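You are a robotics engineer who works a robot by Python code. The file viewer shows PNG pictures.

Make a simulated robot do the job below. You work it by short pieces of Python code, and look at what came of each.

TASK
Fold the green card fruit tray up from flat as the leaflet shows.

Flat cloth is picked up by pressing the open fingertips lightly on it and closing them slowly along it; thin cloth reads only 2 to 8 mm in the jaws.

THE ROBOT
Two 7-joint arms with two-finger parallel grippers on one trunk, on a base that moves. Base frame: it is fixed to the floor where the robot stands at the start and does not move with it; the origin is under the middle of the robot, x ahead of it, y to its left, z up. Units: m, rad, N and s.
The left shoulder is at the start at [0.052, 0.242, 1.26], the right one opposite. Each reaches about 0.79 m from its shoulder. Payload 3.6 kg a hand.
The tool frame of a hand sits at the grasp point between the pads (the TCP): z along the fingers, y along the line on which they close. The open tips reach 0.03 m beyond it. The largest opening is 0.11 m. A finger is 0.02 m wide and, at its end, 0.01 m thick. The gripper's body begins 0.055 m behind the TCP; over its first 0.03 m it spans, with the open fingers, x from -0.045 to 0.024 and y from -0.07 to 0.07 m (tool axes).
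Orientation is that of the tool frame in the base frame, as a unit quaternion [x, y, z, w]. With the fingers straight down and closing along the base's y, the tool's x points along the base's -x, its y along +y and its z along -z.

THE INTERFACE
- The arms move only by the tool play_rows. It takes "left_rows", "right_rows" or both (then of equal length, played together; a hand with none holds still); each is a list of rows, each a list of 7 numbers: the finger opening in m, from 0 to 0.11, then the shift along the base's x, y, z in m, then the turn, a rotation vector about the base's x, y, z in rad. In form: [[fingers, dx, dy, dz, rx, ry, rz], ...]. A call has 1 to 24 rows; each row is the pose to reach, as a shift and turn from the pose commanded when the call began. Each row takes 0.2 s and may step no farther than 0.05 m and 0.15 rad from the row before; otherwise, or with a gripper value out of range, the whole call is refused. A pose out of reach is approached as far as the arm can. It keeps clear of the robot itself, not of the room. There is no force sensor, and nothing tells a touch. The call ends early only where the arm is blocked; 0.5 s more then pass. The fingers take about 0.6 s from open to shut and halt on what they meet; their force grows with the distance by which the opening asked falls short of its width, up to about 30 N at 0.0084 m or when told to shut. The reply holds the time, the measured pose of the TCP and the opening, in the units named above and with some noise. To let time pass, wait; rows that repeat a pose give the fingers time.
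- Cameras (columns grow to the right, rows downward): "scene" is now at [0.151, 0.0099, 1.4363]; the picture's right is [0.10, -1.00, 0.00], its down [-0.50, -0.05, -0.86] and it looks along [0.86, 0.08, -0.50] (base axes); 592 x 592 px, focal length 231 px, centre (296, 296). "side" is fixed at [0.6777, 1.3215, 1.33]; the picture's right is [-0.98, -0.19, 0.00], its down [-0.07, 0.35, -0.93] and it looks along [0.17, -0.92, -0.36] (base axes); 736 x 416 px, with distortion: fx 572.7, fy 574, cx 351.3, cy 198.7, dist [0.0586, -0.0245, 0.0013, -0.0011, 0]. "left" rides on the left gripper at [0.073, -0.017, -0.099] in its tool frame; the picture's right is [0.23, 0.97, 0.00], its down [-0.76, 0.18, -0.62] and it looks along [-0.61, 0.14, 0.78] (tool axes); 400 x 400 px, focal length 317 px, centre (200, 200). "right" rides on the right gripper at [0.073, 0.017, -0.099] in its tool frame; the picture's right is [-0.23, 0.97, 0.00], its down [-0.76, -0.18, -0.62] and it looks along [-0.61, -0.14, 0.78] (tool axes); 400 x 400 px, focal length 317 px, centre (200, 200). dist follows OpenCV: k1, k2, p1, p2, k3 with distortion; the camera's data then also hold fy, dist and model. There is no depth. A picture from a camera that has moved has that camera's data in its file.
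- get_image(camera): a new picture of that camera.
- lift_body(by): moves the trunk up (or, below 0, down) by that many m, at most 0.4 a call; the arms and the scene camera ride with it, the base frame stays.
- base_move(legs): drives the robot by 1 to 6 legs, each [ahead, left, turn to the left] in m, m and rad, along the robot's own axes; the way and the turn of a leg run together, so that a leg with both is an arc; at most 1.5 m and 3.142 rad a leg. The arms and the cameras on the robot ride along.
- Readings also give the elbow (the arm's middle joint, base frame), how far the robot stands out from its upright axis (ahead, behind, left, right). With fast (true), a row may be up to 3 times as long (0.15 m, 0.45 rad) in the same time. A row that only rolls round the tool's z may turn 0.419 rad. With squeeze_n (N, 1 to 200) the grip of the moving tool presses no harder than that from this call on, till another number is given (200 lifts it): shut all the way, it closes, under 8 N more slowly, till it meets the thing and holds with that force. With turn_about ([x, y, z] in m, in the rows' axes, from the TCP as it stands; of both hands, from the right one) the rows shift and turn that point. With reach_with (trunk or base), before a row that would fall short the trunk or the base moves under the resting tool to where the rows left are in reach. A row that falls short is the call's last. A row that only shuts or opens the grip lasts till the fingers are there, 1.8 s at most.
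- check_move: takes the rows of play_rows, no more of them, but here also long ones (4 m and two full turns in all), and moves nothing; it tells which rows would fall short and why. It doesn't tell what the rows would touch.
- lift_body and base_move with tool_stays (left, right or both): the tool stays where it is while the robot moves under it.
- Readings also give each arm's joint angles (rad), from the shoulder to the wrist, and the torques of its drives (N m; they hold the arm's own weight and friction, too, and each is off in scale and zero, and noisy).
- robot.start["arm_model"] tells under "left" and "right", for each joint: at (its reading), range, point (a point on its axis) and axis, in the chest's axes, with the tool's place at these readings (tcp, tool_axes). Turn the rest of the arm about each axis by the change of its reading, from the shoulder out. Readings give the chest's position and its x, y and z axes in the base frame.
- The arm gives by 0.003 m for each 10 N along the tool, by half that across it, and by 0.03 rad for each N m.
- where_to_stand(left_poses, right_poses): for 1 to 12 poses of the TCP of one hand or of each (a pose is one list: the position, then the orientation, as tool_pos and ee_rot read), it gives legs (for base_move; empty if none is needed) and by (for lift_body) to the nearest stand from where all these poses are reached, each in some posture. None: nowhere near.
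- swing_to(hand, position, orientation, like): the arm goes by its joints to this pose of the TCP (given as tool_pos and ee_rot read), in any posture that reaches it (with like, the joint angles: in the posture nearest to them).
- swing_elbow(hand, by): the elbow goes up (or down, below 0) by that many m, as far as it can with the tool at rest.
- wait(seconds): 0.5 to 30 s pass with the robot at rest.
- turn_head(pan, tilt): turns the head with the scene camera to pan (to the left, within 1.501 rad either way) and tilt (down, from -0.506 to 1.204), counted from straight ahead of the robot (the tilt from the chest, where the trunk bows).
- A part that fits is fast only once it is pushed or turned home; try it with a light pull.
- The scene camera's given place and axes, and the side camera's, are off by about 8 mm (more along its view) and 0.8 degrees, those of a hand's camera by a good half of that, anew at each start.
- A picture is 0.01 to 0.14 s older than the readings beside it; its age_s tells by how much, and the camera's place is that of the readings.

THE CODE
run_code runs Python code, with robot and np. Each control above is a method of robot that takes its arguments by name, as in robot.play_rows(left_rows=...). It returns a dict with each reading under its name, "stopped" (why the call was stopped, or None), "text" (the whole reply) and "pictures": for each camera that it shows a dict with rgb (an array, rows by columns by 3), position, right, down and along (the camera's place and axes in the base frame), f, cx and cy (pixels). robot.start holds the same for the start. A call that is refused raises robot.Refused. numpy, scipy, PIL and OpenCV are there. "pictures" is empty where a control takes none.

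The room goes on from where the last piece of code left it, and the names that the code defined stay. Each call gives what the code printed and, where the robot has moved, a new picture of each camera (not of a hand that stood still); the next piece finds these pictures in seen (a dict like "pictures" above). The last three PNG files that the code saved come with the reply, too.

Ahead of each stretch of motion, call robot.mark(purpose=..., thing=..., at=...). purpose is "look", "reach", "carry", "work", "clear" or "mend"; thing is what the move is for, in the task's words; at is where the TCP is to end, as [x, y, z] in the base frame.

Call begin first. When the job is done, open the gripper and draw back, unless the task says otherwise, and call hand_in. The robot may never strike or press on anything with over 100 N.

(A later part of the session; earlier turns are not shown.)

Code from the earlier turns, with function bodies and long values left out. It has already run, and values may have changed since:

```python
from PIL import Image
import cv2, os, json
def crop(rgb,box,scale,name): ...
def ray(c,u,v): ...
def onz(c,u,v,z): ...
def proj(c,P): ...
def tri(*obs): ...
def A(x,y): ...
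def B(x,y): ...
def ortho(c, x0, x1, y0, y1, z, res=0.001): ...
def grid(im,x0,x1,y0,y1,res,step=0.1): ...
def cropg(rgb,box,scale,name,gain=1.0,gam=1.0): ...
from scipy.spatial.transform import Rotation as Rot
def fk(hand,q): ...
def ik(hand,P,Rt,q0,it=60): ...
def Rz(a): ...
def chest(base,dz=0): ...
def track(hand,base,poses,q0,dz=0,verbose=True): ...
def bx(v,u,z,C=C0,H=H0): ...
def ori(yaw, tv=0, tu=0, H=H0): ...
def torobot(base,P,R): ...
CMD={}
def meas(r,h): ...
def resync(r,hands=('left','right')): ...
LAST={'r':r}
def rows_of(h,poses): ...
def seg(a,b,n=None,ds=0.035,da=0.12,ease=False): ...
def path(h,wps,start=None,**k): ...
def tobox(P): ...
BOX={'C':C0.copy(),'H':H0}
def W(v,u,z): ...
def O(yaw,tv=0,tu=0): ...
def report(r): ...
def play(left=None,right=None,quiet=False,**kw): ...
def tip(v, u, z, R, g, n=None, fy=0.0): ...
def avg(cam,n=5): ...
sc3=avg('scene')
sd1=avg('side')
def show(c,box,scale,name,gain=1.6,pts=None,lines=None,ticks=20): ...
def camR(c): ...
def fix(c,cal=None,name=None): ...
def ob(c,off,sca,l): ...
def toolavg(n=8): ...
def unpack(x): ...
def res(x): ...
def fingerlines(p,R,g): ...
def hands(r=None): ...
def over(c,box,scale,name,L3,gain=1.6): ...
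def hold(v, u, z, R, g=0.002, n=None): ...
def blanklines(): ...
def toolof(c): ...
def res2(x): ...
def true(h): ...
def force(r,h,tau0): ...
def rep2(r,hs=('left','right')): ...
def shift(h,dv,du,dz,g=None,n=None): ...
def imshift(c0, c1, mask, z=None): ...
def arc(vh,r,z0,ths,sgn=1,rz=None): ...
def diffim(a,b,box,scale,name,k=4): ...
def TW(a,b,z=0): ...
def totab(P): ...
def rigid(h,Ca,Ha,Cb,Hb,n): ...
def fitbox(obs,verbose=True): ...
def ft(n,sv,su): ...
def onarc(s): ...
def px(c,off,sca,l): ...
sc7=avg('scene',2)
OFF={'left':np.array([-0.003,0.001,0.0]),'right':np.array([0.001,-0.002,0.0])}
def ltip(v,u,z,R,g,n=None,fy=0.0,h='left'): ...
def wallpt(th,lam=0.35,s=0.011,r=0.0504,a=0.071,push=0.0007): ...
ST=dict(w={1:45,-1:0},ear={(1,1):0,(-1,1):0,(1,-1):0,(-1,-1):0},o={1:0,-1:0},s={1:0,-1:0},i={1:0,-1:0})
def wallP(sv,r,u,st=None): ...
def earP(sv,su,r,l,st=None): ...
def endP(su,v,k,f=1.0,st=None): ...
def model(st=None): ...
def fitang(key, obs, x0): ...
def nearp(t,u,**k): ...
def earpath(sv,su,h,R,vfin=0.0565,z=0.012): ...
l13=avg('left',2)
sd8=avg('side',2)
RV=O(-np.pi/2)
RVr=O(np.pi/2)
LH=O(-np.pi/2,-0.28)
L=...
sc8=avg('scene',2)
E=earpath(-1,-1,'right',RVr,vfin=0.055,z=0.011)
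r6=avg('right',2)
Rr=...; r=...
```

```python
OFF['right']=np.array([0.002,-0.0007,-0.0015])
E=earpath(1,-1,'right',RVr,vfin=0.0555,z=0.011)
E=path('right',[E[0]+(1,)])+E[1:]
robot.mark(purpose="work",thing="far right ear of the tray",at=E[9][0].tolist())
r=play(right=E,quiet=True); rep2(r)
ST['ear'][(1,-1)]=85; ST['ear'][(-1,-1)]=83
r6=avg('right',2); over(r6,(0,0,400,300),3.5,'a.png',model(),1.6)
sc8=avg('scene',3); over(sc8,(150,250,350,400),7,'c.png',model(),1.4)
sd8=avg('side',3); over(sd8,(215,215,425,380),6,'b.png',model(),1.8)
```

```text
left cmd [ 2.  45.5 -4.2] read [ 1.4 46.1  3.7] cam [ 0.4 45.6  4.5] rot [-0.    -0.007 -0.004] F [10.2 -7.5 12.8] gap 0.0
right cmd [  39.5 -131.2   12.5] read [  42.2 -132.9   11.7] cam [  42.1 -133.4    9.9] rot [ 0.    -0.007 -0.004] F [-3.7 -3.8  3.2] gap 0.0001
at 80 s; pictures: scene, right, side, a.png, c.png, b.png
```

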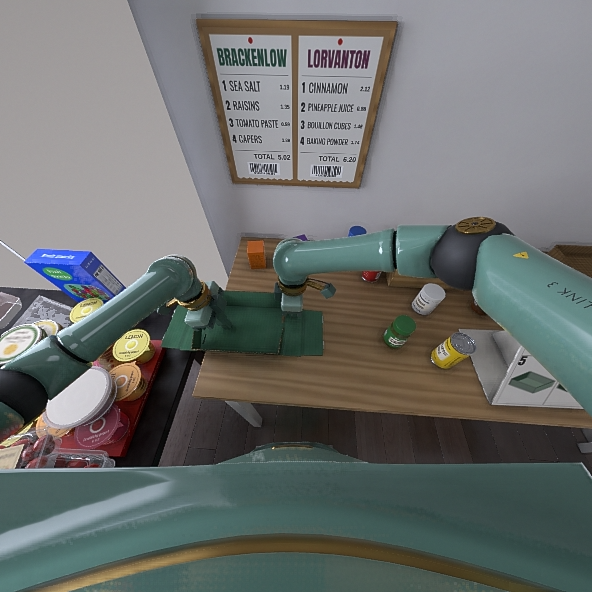

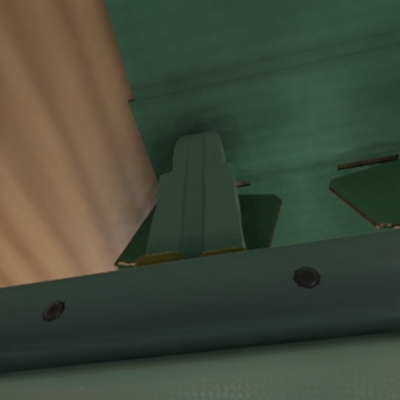

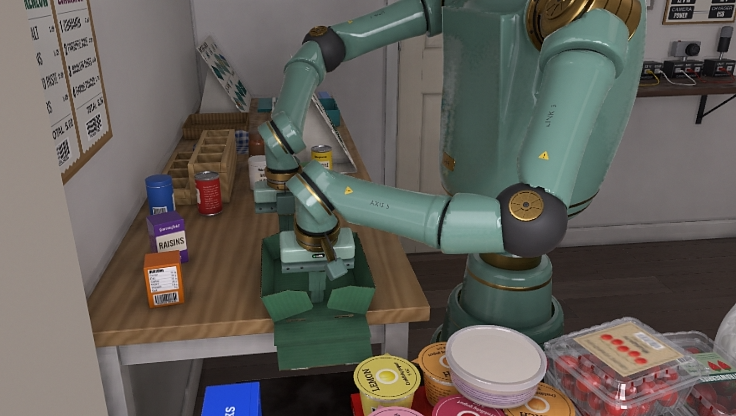

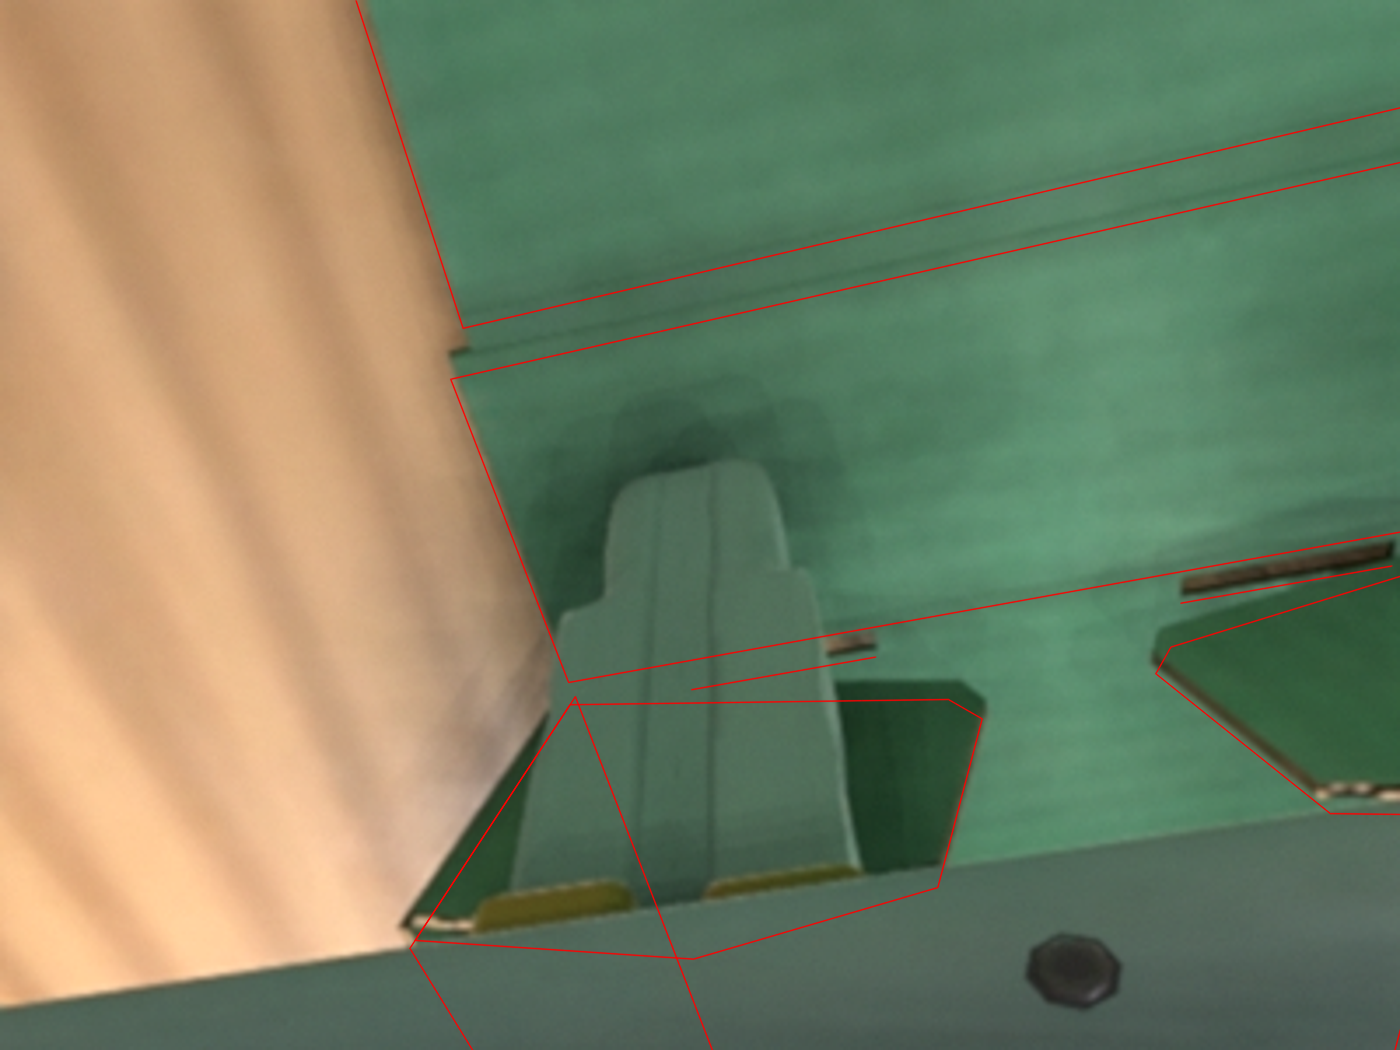

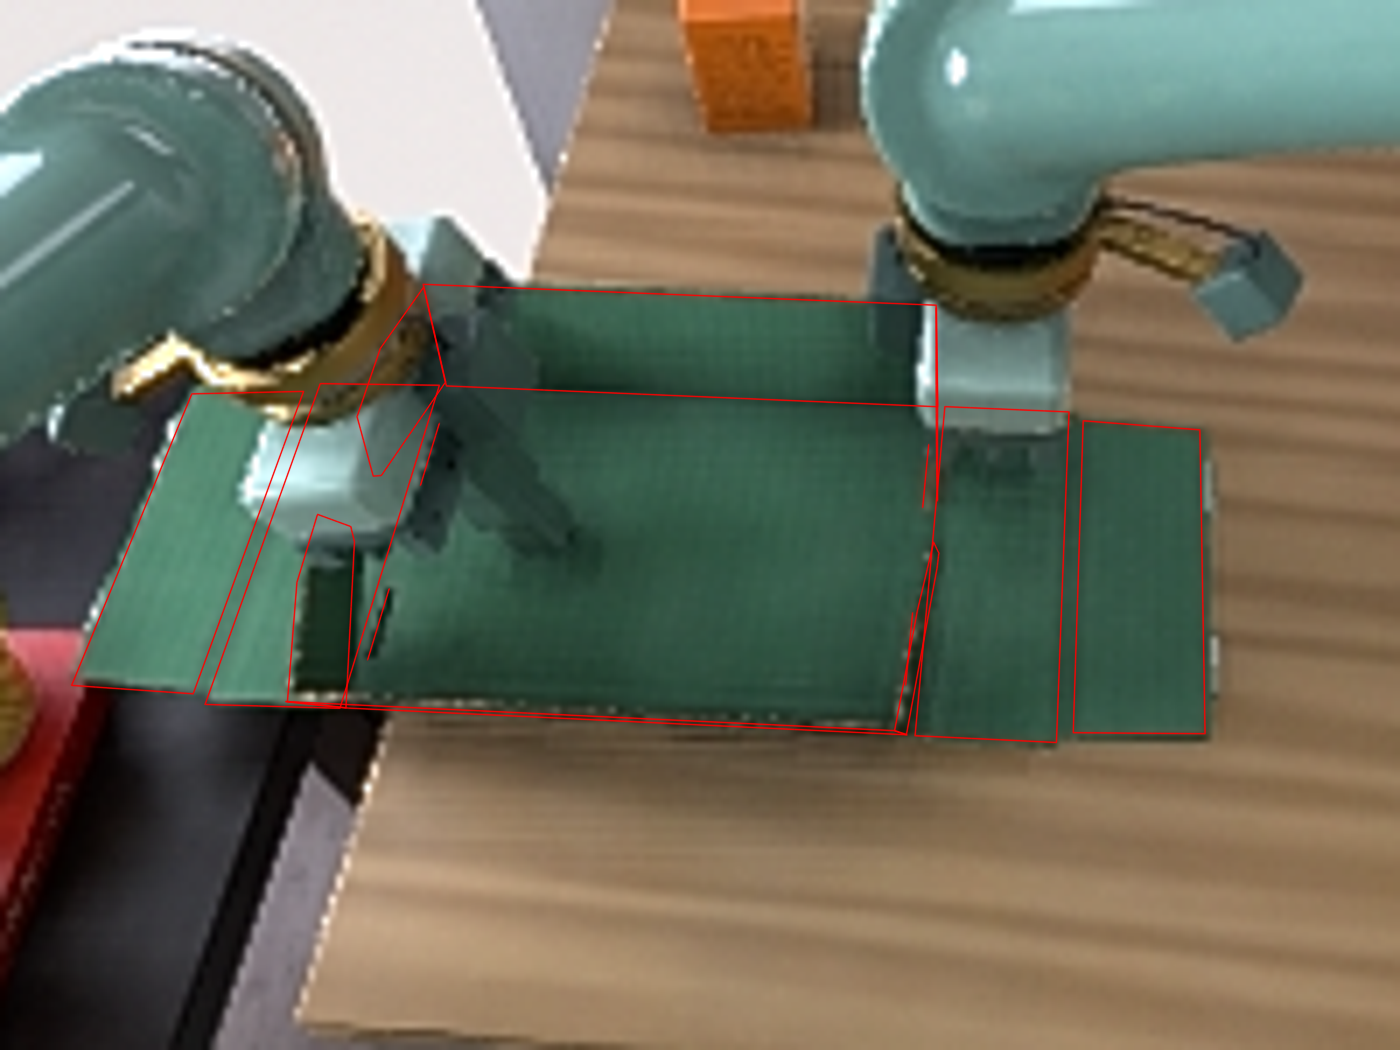

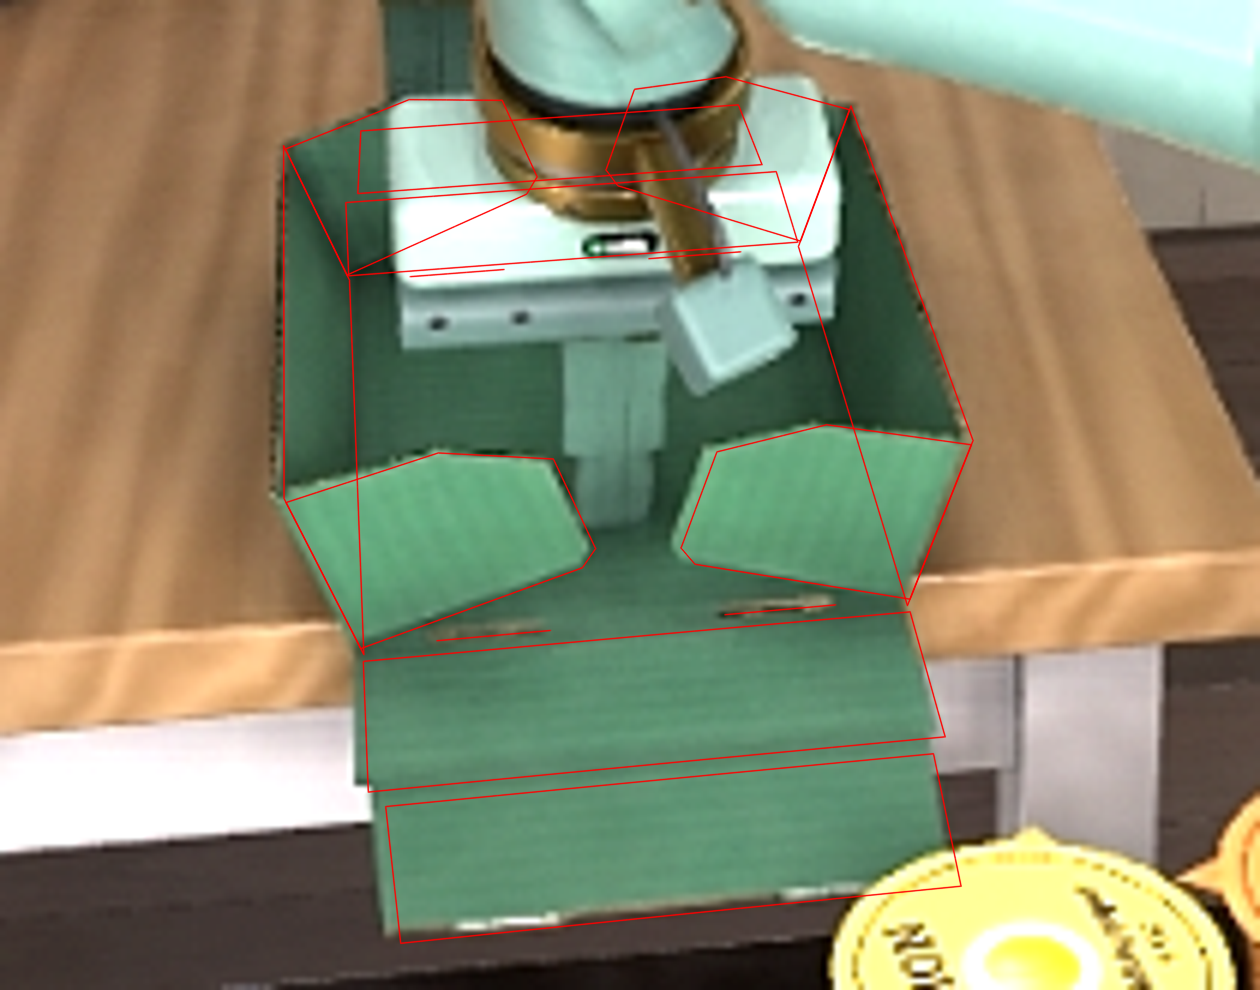

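```python
E_=0.1053; HO=0.0522; SW=0.0047; HI=0.0493
c=fix(sc3)
show(sc3,(10,235,180,400),7,'a.png',1.1)
show(sd1,(180,340,460,416),5,'b.png',1.3)
def orthob(c,v0,v1,u0,u1,z,res):
    vs=np.arange(v1,v0,-res); us=np.arange(u1,u0,-res); V,U=np.meshgrid(vs,us,indexing='ij')
    P=BOX['C']+np.stack([V.ravel(),U.ravel(),np.full(V.size,z)],1)@Rz(BOX['H']).T
    uv=proj(fix(c),P).astype(np.float32)
    return grid(cv2.remap(c['rgb'],uv[:,0].reshape(V.shape),uv[:,1].reshape(V.shape),cv2.INTER_CUBIC),v0,v1,u0,u1,res,0.05)
Image.fromarray(orthob(sc3,-0.3,0.2,0.1,0.6,0.015,0.0006)).save('c.png')
```

```text
at 80 s; pictures: a.png, b.png, c.png
```

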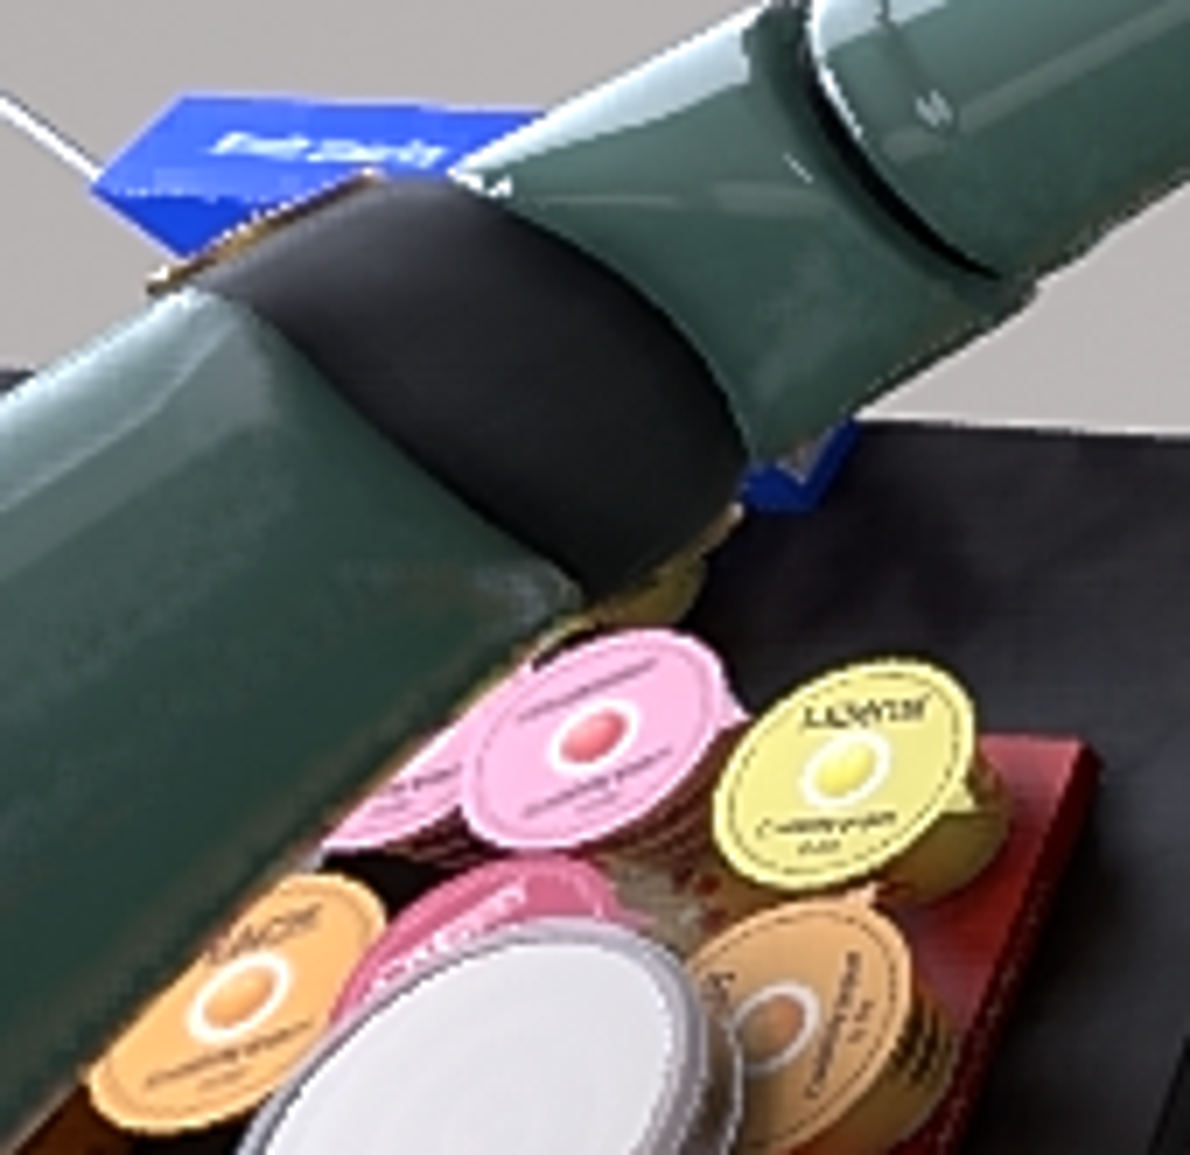

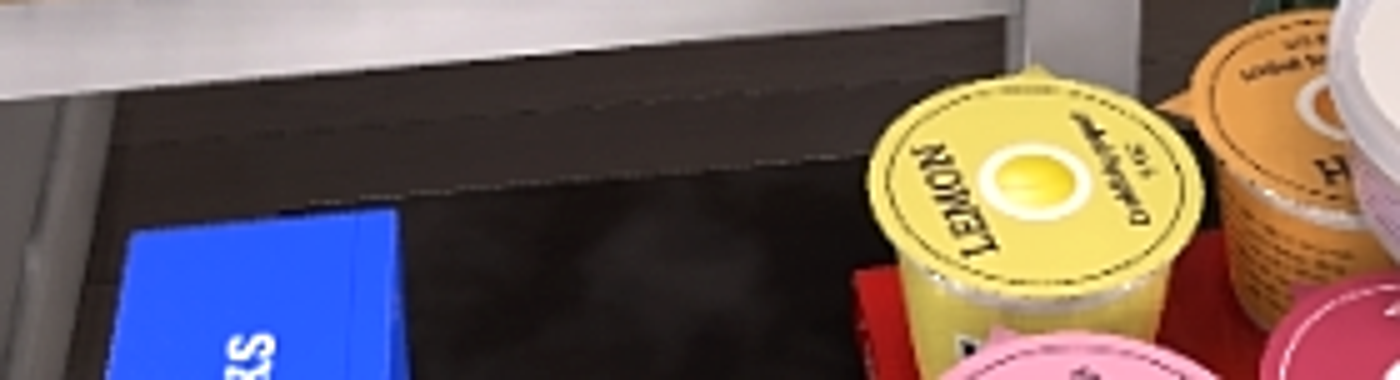

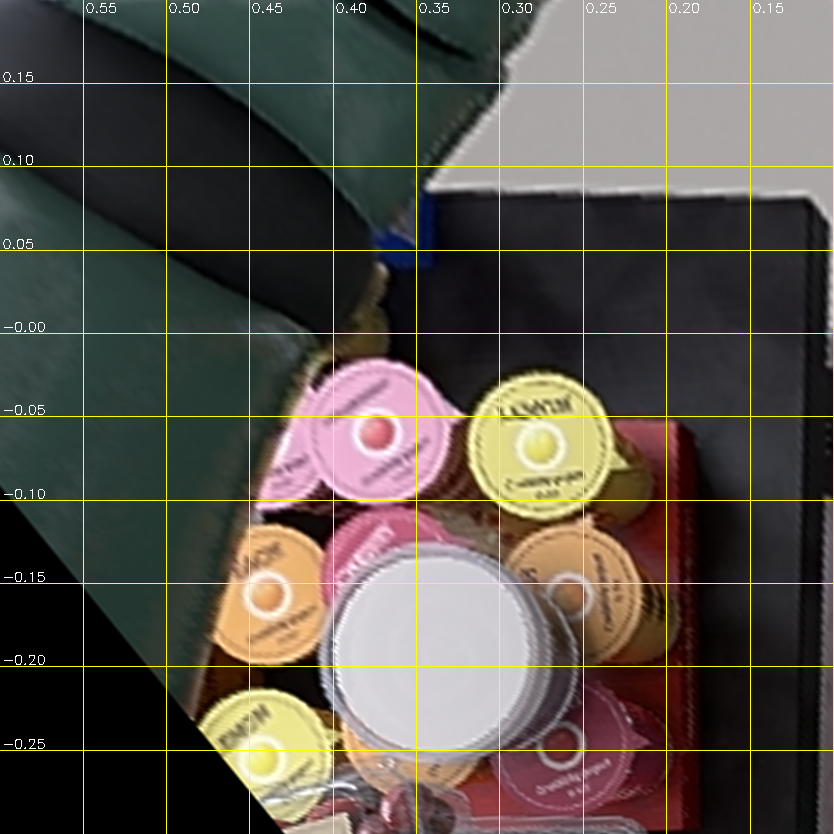

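```python
show(sc7,(10,235,180,335),7,'a.png',1.1)
for a,b in [((79,252),(206.3,386.4)),((66,266),(259.5,382)),((60,268),(259.5,382))]:
    X,e=tri((fix(sc7),*a),(fix(sd1),*b)); print(a,tobox(X),e)
def endpose(su,P2,lam,g,v,h,ref='back'):
    # (u,z) in the end's own frame; P2: inner finger's back tip corner ('back'), its pad tip ('pad') or the outer pad tip ('outer')
    y=np.array([np.cos(lam),-np.sin(lam)]); k={'back':g/2+0.01,'pad':g/2,'outer':-g/2}[ref]
    m=np.array(P2)+k*y
    return ltip(v,su*m[0],m[1],O(0,-su*lam),g,None,0,h)
def lowest(P2,lam,g):
    y=np.array([np.cos(lam),-np.sin(lam)]); b=np.array([np.sin(lam),np.cos(lam)]); m=np.array(P2)+(g/2+0.01)*y
    return 'P1',np.round((m+g/2*y)*1000),'fingerlow',np.round((m+(g/2+.01)*y)*1000),'body',np.round((m+.085*b+.07*y)*1000),'wrist',np.round((m+.22*b)*1000)
rad=np.radians
PH1=[((0.219,-0.017),25,0),((0.208,-0.017),25,0),((0.204,-0.010),25,0),((0.201,0.004),26,0),((0.196,0.018),29,0),((0.188,0.032),33,0.0),((0.176,0.045),38,0.008),((0.162,0.056),44,0.024),((0.146,0.063),50,0.038),((0.130,0.065),55,0.044),((0.114,0.066),56,0.044),((0.100,0.074),56,0.044),((0.088,0.080),56,0.044),((0.0765,0.083),56,0.044)]
for P2,l,g in PH1: print(P2,l,g,*lowest(P2,rad(l),g))
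r=LAST['r']; CH=(np.array(r['chest position']),np.array(r['chest axes']).T)
ps=[endpose(1,P2,rad(l),g,0.008,'left')[:2] for P2,l,g in PH1]
o=track('left',CH,[endpose(1,(0.2,0.08),rad(20),0,0,'left')[:2]]+ps[::2]+[endpose(1,(0.1065,0.02),0,0.01,0,'left','outer')[:2]],r['left_joint angles'])
for q,e in o: print(np.round([tobox(CH[0]+CH[1]@p) for p in fk('left',q)[2][3:6]],3).tolist())
```

```text
(79, 252) [0.1275 0.4228 0.1481] [0.005670074698282647, 0.005670074698282712]
(66, 266) [0.0789 0.4249 0.1483] [0.0062209343414299815, 0.006220934341429732]
(60, 268) [0.0745 0.4321 0.1515] [0.010726860575214301, 0.010726860575214272]
(0.219, -0.017) 25 0 P1 [228. -21.] fingerlow [237. -25.] body [327.  26.] wrist [321. 178.]
(0.208, -0.017) 25 0 P1 [217. -21.] fingerlow [226. -25.] body [316.  26.] wrist [310. 178.]
(0.204, -0.01) 25 0 P1 [213. -14.] fingerlow [222. -18.] body [312.  33.] wrist [306. 185.]
(0.201, 0.004) 26 0 P1 [210.  -0.] fingerlow [219.  -5.] body [310.  45.] wrist [306. 197.]
(0.196, 0.018) 29 0 P1 [205.  13.] fingerlow [213.   8.] body [307.  54.] wrist [311. 206.]
(0.188, 0.032) 33 0.0 P1 [196.  27.] fingerlow [205.  21.] body [301.  60.] wrist [316. 211.]
(0.176, 0.045) 38 0.008 P1 [190.  34.] fingerlow [198.  28.] body [295.  60.] wrist [322. 210.]
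(0.162, 0.056) 44 0.024 P1 [186.  32.] fingerlow [194.  25.] body [287.  53.] wrist [331. 199.]
(0.146, 0.063) 50 0.038 P1 [177.  26.] fingerlow [183.  19.] body [275.  42.] wrist [333. 182.]
(0.13, 0.065) 55 0.044 P1 [161.  21.] fingerlow [167.  13.] body [258.  30.] wrist [329. 165.]
(0.114, 0.066) 56 0.044 P1 [144.  21.] fingerlow [150.  13.] body [242.  29.] wrist [314. 162.]
(0.1, 0.074) 56 0.044 P1 [130.  29.] fingerlow [136.  21.] body [228.  37.] wrist [300. 170.]
(0.088, 0.08) 56 0.044 P1 [118.  35.] fingerlow [124.  27.] body [216.  43.] wrist [288. 176.]
(0.0765, 0.083) 56 0.044 P1 [107.  38.] fingerlow [112.  30.] body [204.  46.] wrist [277. 179.]
left [ 0.66  0.99 -0.67  1.58  1.97 -1.76  0.82] err 0.0000 elbow [0.52 0.71 1.12]
left [ 0.59  0.81 -0.62  1.18  1.89 -1.63  0.43] err 0.0000 elbow [0.55 0.68 1.08]
left [ 0.58  0.82 -0.63  1.25  1.88 -1.62  0.49] err 0.0000 elbow [0.55 0.68 1.08]
left [ 0.59  0.85 -0.62  1.3   1.99 -1.67  0.53] err 0.0000 elbow [0.54 0.69 1.08]
left [ 0.58  0.85 -0.58  1.28  2.16 -1.71  0.5 ] err 0.0000 elbow [0.54 0.69 1.08]
left [ 0.57  0.79 -0.54  1.16  2.34 -1.77  0.4 ] err 0.0001 elbow [0.55 0.68 1.07]
left [ 0.55  0.74 -0.52  1.14  2.39 -1.75  0.38] err 0.0000 elbow [0.55 0.67 1.06]
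left [ 0.53  0.74 -0.53  1.27  2.36 -1.69  0.45] err 0.0000 elbow [0.55 0.67 1.06]
left [ 0.77  0.71 -1.    1.71  1.55 -1.91  1.37] err 0.0000 elbow [0.6  0.67 1.08]
[[-0.28, 0.344, 0.299], [-0.185, 0.342, 0.285], [0.002, 0.284, 0.283]]
[[-0.268, 0.308, 0.255], [-0.181, 0.328, 0.219], [0.01, 0.321, 0.178]]
[[-0.27, 0.31, 0.255], [-0.181, 0.325, 0.222], [0.01, 0.306, 0.185]]
[[-0.273, 0.317, 0.263], [-0.182, 0.332, 0.234], [0.01, 0.311, 0.206]]
[[-0.274, 0.318, 0.264], [-0.183, 0.336, 0.235], [0.01, 0.322, 0.21]]
[[-0.269, 0.305, 0.251], [-0.182, 0.33, 0.217], [0.01, 0.333, 0.182]]
[[-0.268, 0.293, 0.238], [-0.181, 0.315, 0.201], [0.01, 0.314, 0.162]]
[[-0.273, 0.294, 0.237], [-0.182, 0.307, 0.205], [0.01, 0.288, 0.176]]
[[-0.224, 0.28, 0.257], [-0.141, 0.234, 0.24], [0.002, 0.101, 0.24]]
at 80 s; pictures: a.png
```

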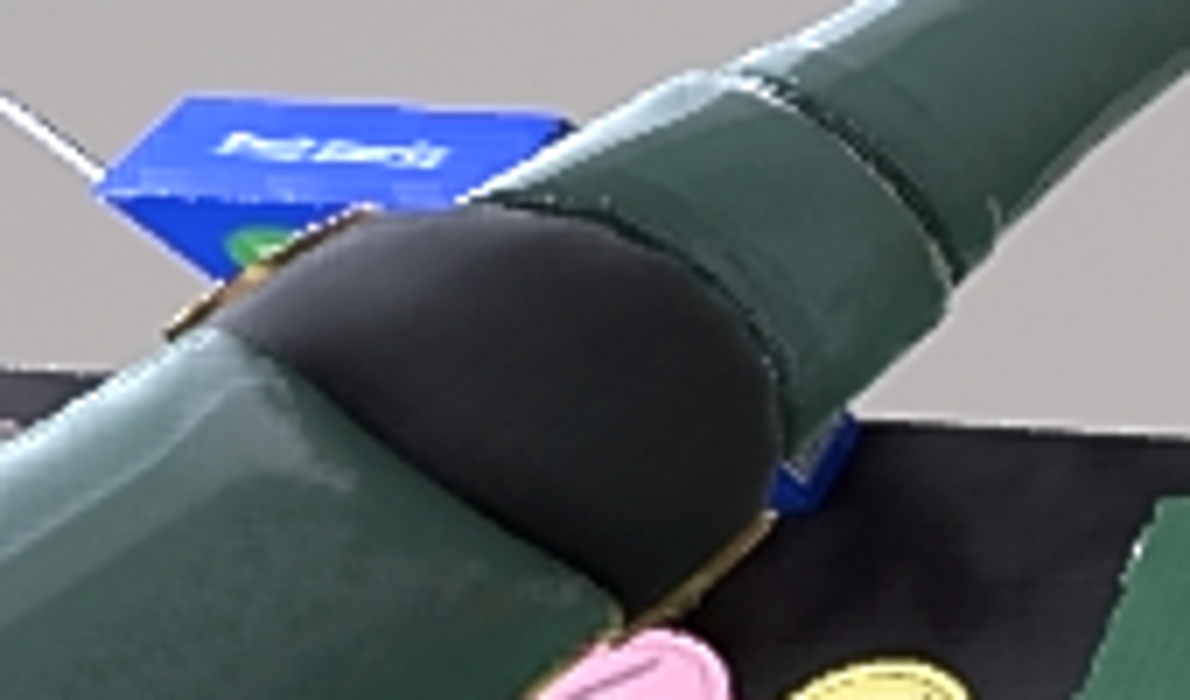

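```python
RH=O(np.pi/2,0.38)
VL=0.008
L=path('left',[hold(0.002,0.047,0.04,O(-np.pi/2,-0.24),0.0,1),ltip(0.002,0.06,0.07,O(-np.pi/2+0.12,-0.2),0.0,1),ltip(0.005,0.13,0.075,O(-np.pi/2+0.65,-0.22),0.0,4),ltip(VL,0.225,0.035,O(-0.12,-0.40),0.0,7),endpose(1,(0.2195,0.005),rad(25),0,VL,'left')+(1,),endpose(1,(0.2195,-0.0155),rad(25),0,VL,'left')+(1,)])
Rr=path('right',[ltip(0.025,-0.134,0.05,O(np.pi/2,0.02),0.0,2,0,'right'),ltip(0.005,-0.120,0.071,O(np.pi/2,0.08),0.0,1,0,'right'),ltip(0.0,-0.078,0.068,O(np.pi/2,0.2),0.0,2,0,'right'),hold(-0.001,-0.046,0.035,RH,0.0,3),hold(-0.001,-0.043,0.006,RH,0.0,2),hold(-0.001,-0.043,-0.007,RH,0.0,3)])
def maxstep(h,P):
    cur=CMD[h]; m=[0,0]
    for p in P:
        m=[max(m[0],np.linalg.norm(p[0]-cur[0])),max(m[1],np.linalg.norm(Rot.from_matrix(p[1]@cur[1].T).as_rotvec()))]; cur=p
    return np.round(m,3)
print(maxstep('left',L),maxstep('right',Rr))
n=max(len(L),len(Rr)); print(len(L),len(Rr),robot.check_move(left_rows=rows_of('left',L),right_rows=rows_of('right',Rr+[Rr[-1]]*(n-len(Rr))))['text'][:400])
robot.mark(purpose="reach",thing="left end wall of the tray",at=L[-1][0].tolist())
r=play(left=L,right=Rr,quiet=True); rep2(r); report(r)
l13=avg('left',2); over(l13,(0,0,400,300),3.5,'a.png',model(),1.4)
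r6=avg('right',2); over(r6,(0,0,400,300),3.5,'b.png',model(),1.8)
```

```text
[0.047 0.133] [0.031 0.06 ]
15 13 every row is in reach
left cmd [ 10.5 228.1 -19.7] read [  7.9 229.7 -19.5] cam [  7.4 230.  -18.6] rot [-0.006 -0.    -0.009] F [ 19.6 -10.7 -14.9] gap 0.0
right cmd [ -1.  -43.   -3.3] read [  1.4 -44.3   4.8] cam [  2.1 -44.3   3.5] rot [-0.003 -0.009 -0.005] F [ -1.4 -12.5  28.9] gap 0.0001
left tip(v,u,z) [  7.9 229.7 -19.5] meas-cmd mm [-2.6  1.8  0.1] rot [-0.007 -0.001 -0.005] gap 0.0 elbow [0.5445, 0.6863, 1.0795]
   q [0.593, 0.833, -0.642, 1.192, 1.913, -1.62, 0.428] tau [10.73, 9.12, 5.05, 3.34, 0.3, 0.18, 0.09]
right tip(v,u,z) [  1.4 -44.3   4.8] meas-cmd mm [ 2.1 -1.2  8.1] rot [-0.004 -0.007 -0.004] gap 0.0001 elbow [0.9547, 0.0874, 1.1327]
   q [1.246, 0.11, -1.784, 1.344, 1.557, -1.019, 0.063] tau [7.89, -1.7, 0.88, 0.83, -0.08, -0.18, -0.05]
t 83.3 stopped None chest [0.5811, 0.2025, 1.2645]
at 83 s; pictures: scene, right, left, side, a.png, b.png
```

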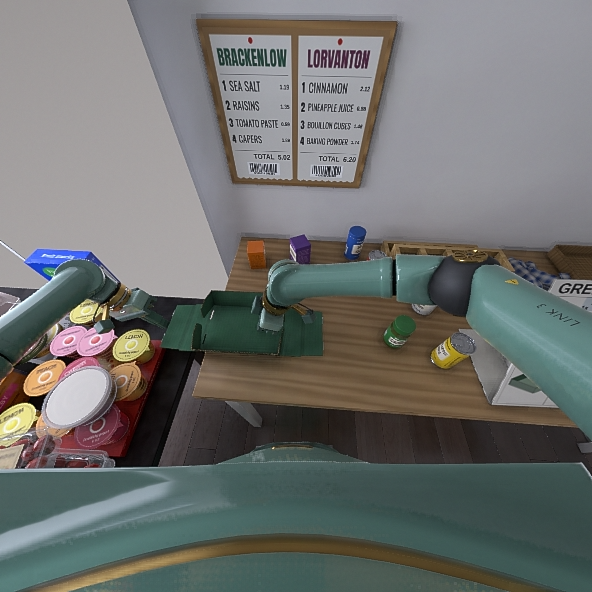

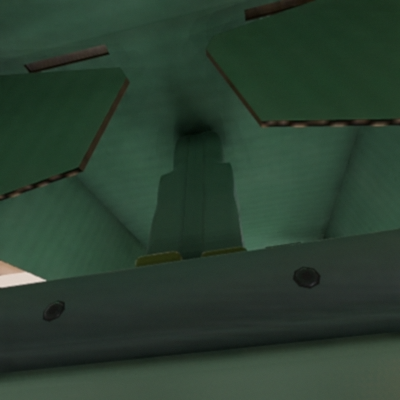

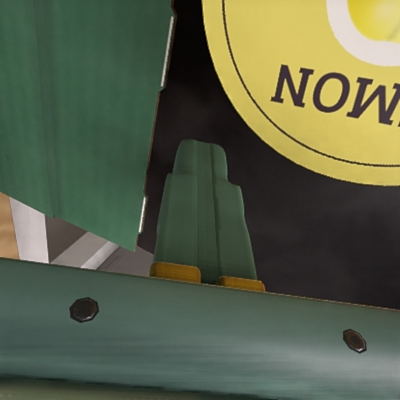

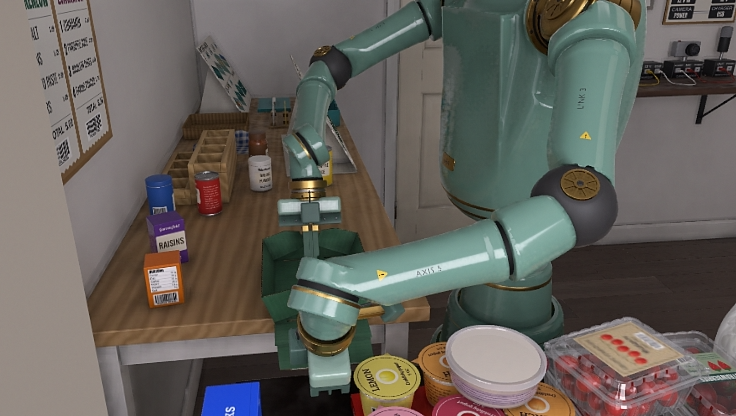

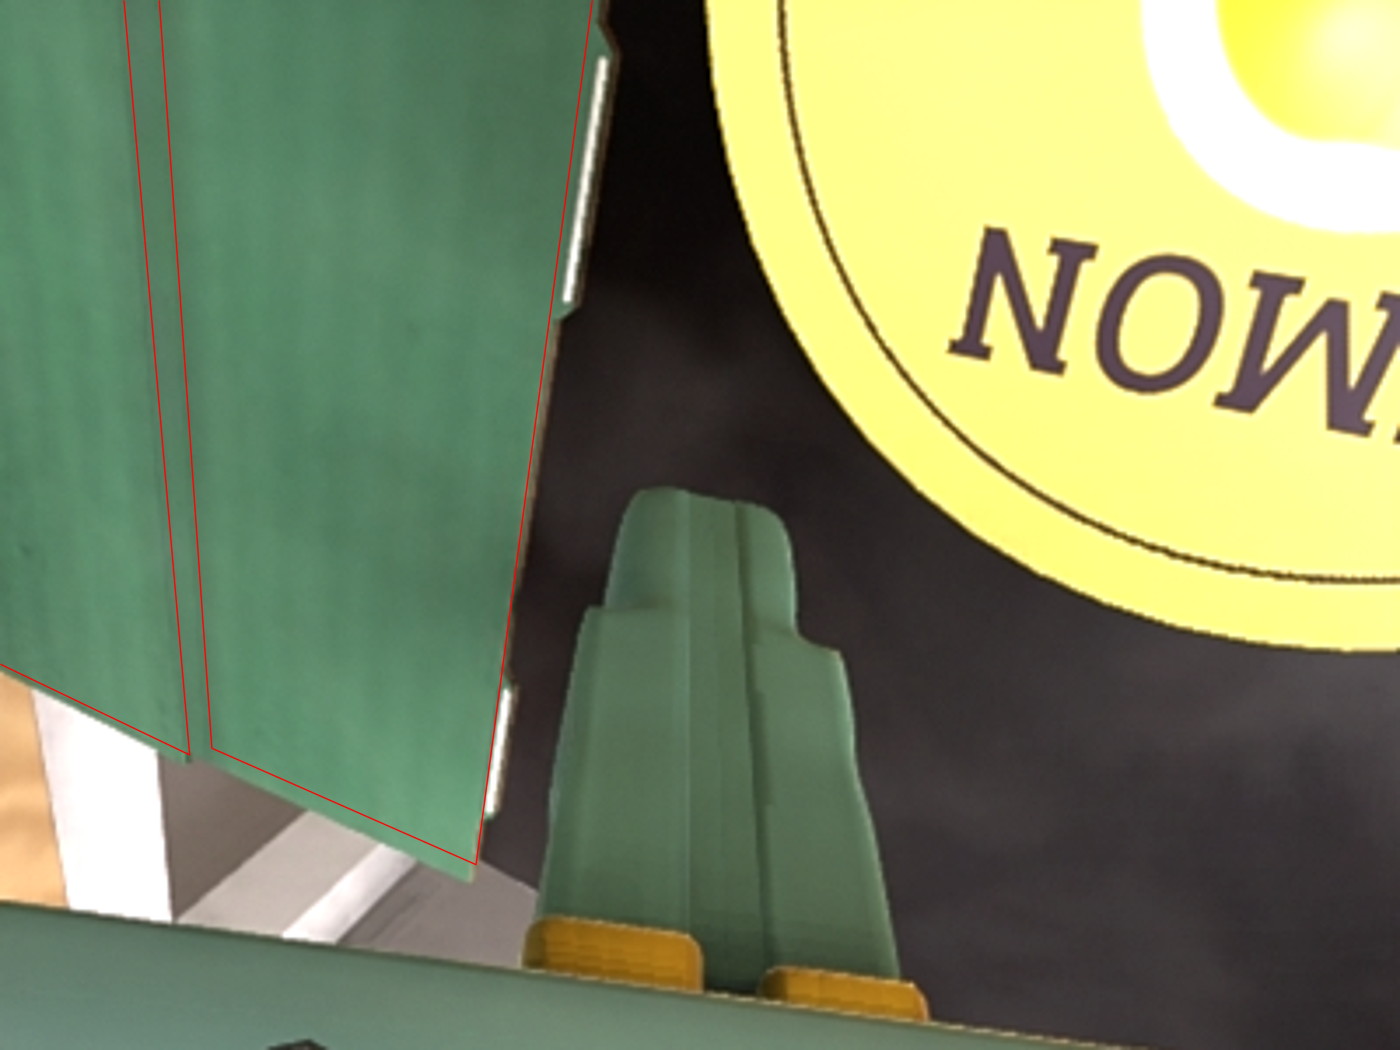

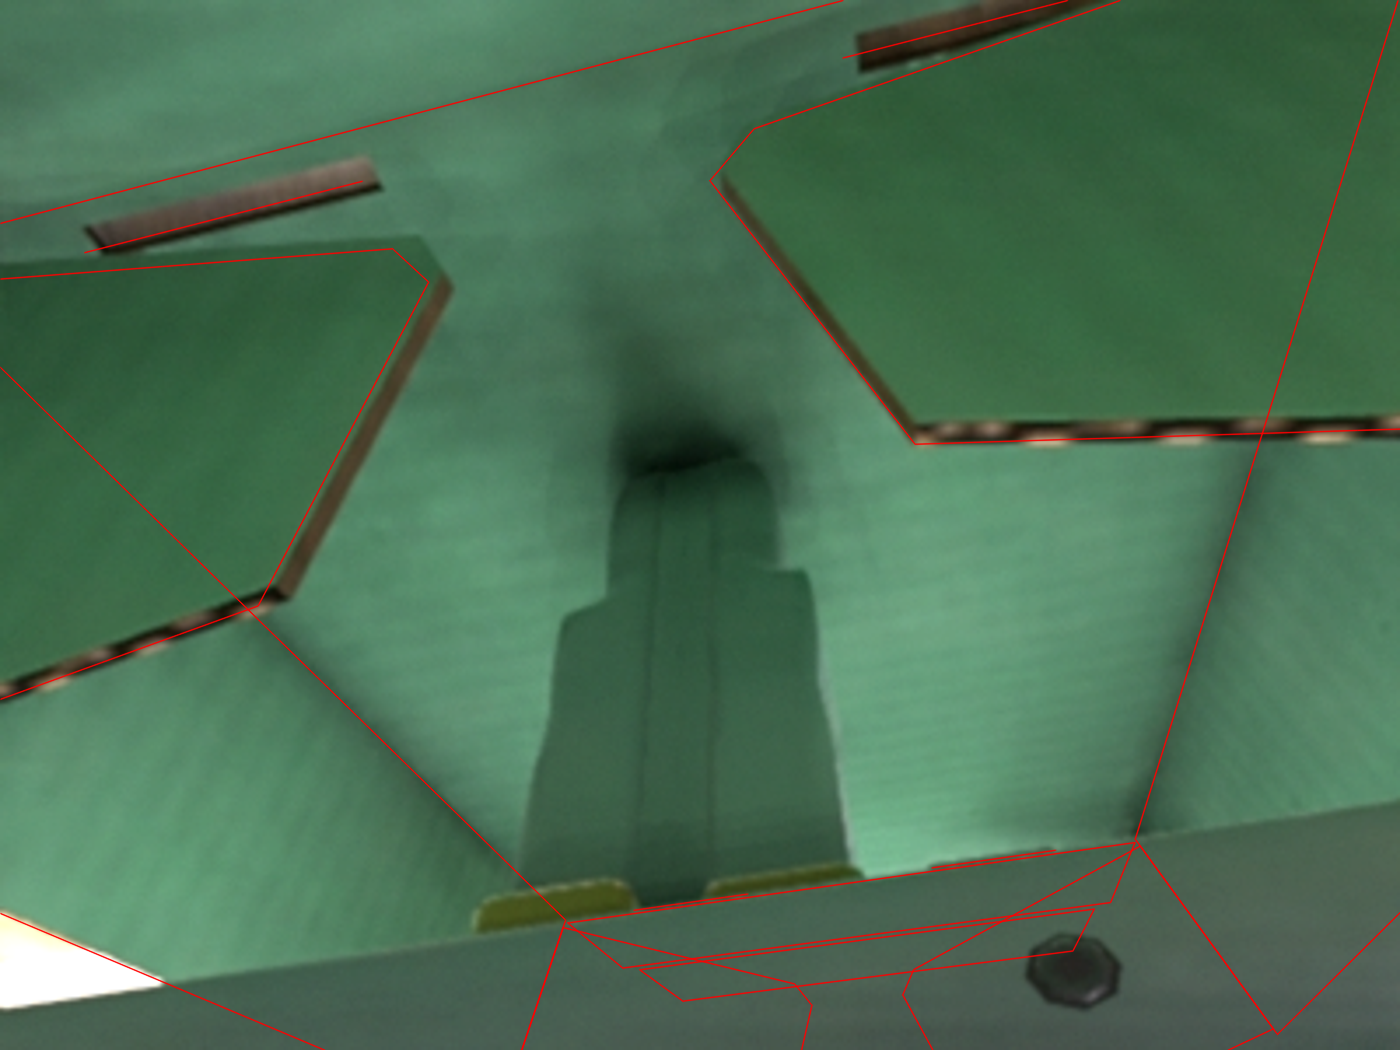

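```python
OFF['left']=np.array([-0.0027,0.0015,0.0005])
PH1=[((0.210,-0.016),25,0),((0.2055,-0.015),25,0),((0.2048,-0.006),25,0),((0.203,0.006),26,0),((0.1995,0.019),29,0),((0.1935,0.032),33,0.0),((0.1845,0.044),37,0.006),((0.173,0.054),42,0.018),((0.160,0.061),47,0.030),((0.146,0.064),52,0.040),((0.133,0.066),55,0.044)]
L=[endpose(1,P2,rad(l),g,VL,'left') for P2,l,g in PH1]
print(maxstep('left',L))
robot.mark(purpose="work",thing="left end wall of the tray",at=L[-1][0].tolist())
r=play(left=L,quiet=True); rep2(r)
ST['o'][1]=48; ST['s'][1]=27; ST['i'][1]=27
l13=avg('left',2); over(l13,(0,0,400,300),3.5,'a.png',model(),1.5)
sc8=avg('scene',3); over(sc8,(130,250,290,380),8,'c.png',model(),1.6)
```

```text
[0.012 0.087]
left cmd [ 10.7 149.9  39.3] read [  8.4 149.3  40. ] cam [  9.7 149.8  39.3] rot [-0.002 -0.    -0.004] F [ 16.4 -14.3 -10.3] gap 0.0434
right cmd [ -1.  -43.   -3.3] read [  1.4 -44.2   4.8] cam [  2.1 -44.2   3.5] rot [-0.004 -0.009 -0.005] F [ 0.2 -9.5 25.6] gap 0.0001
at 86 s; pictures: scene, left, side, a.png, c.png
```

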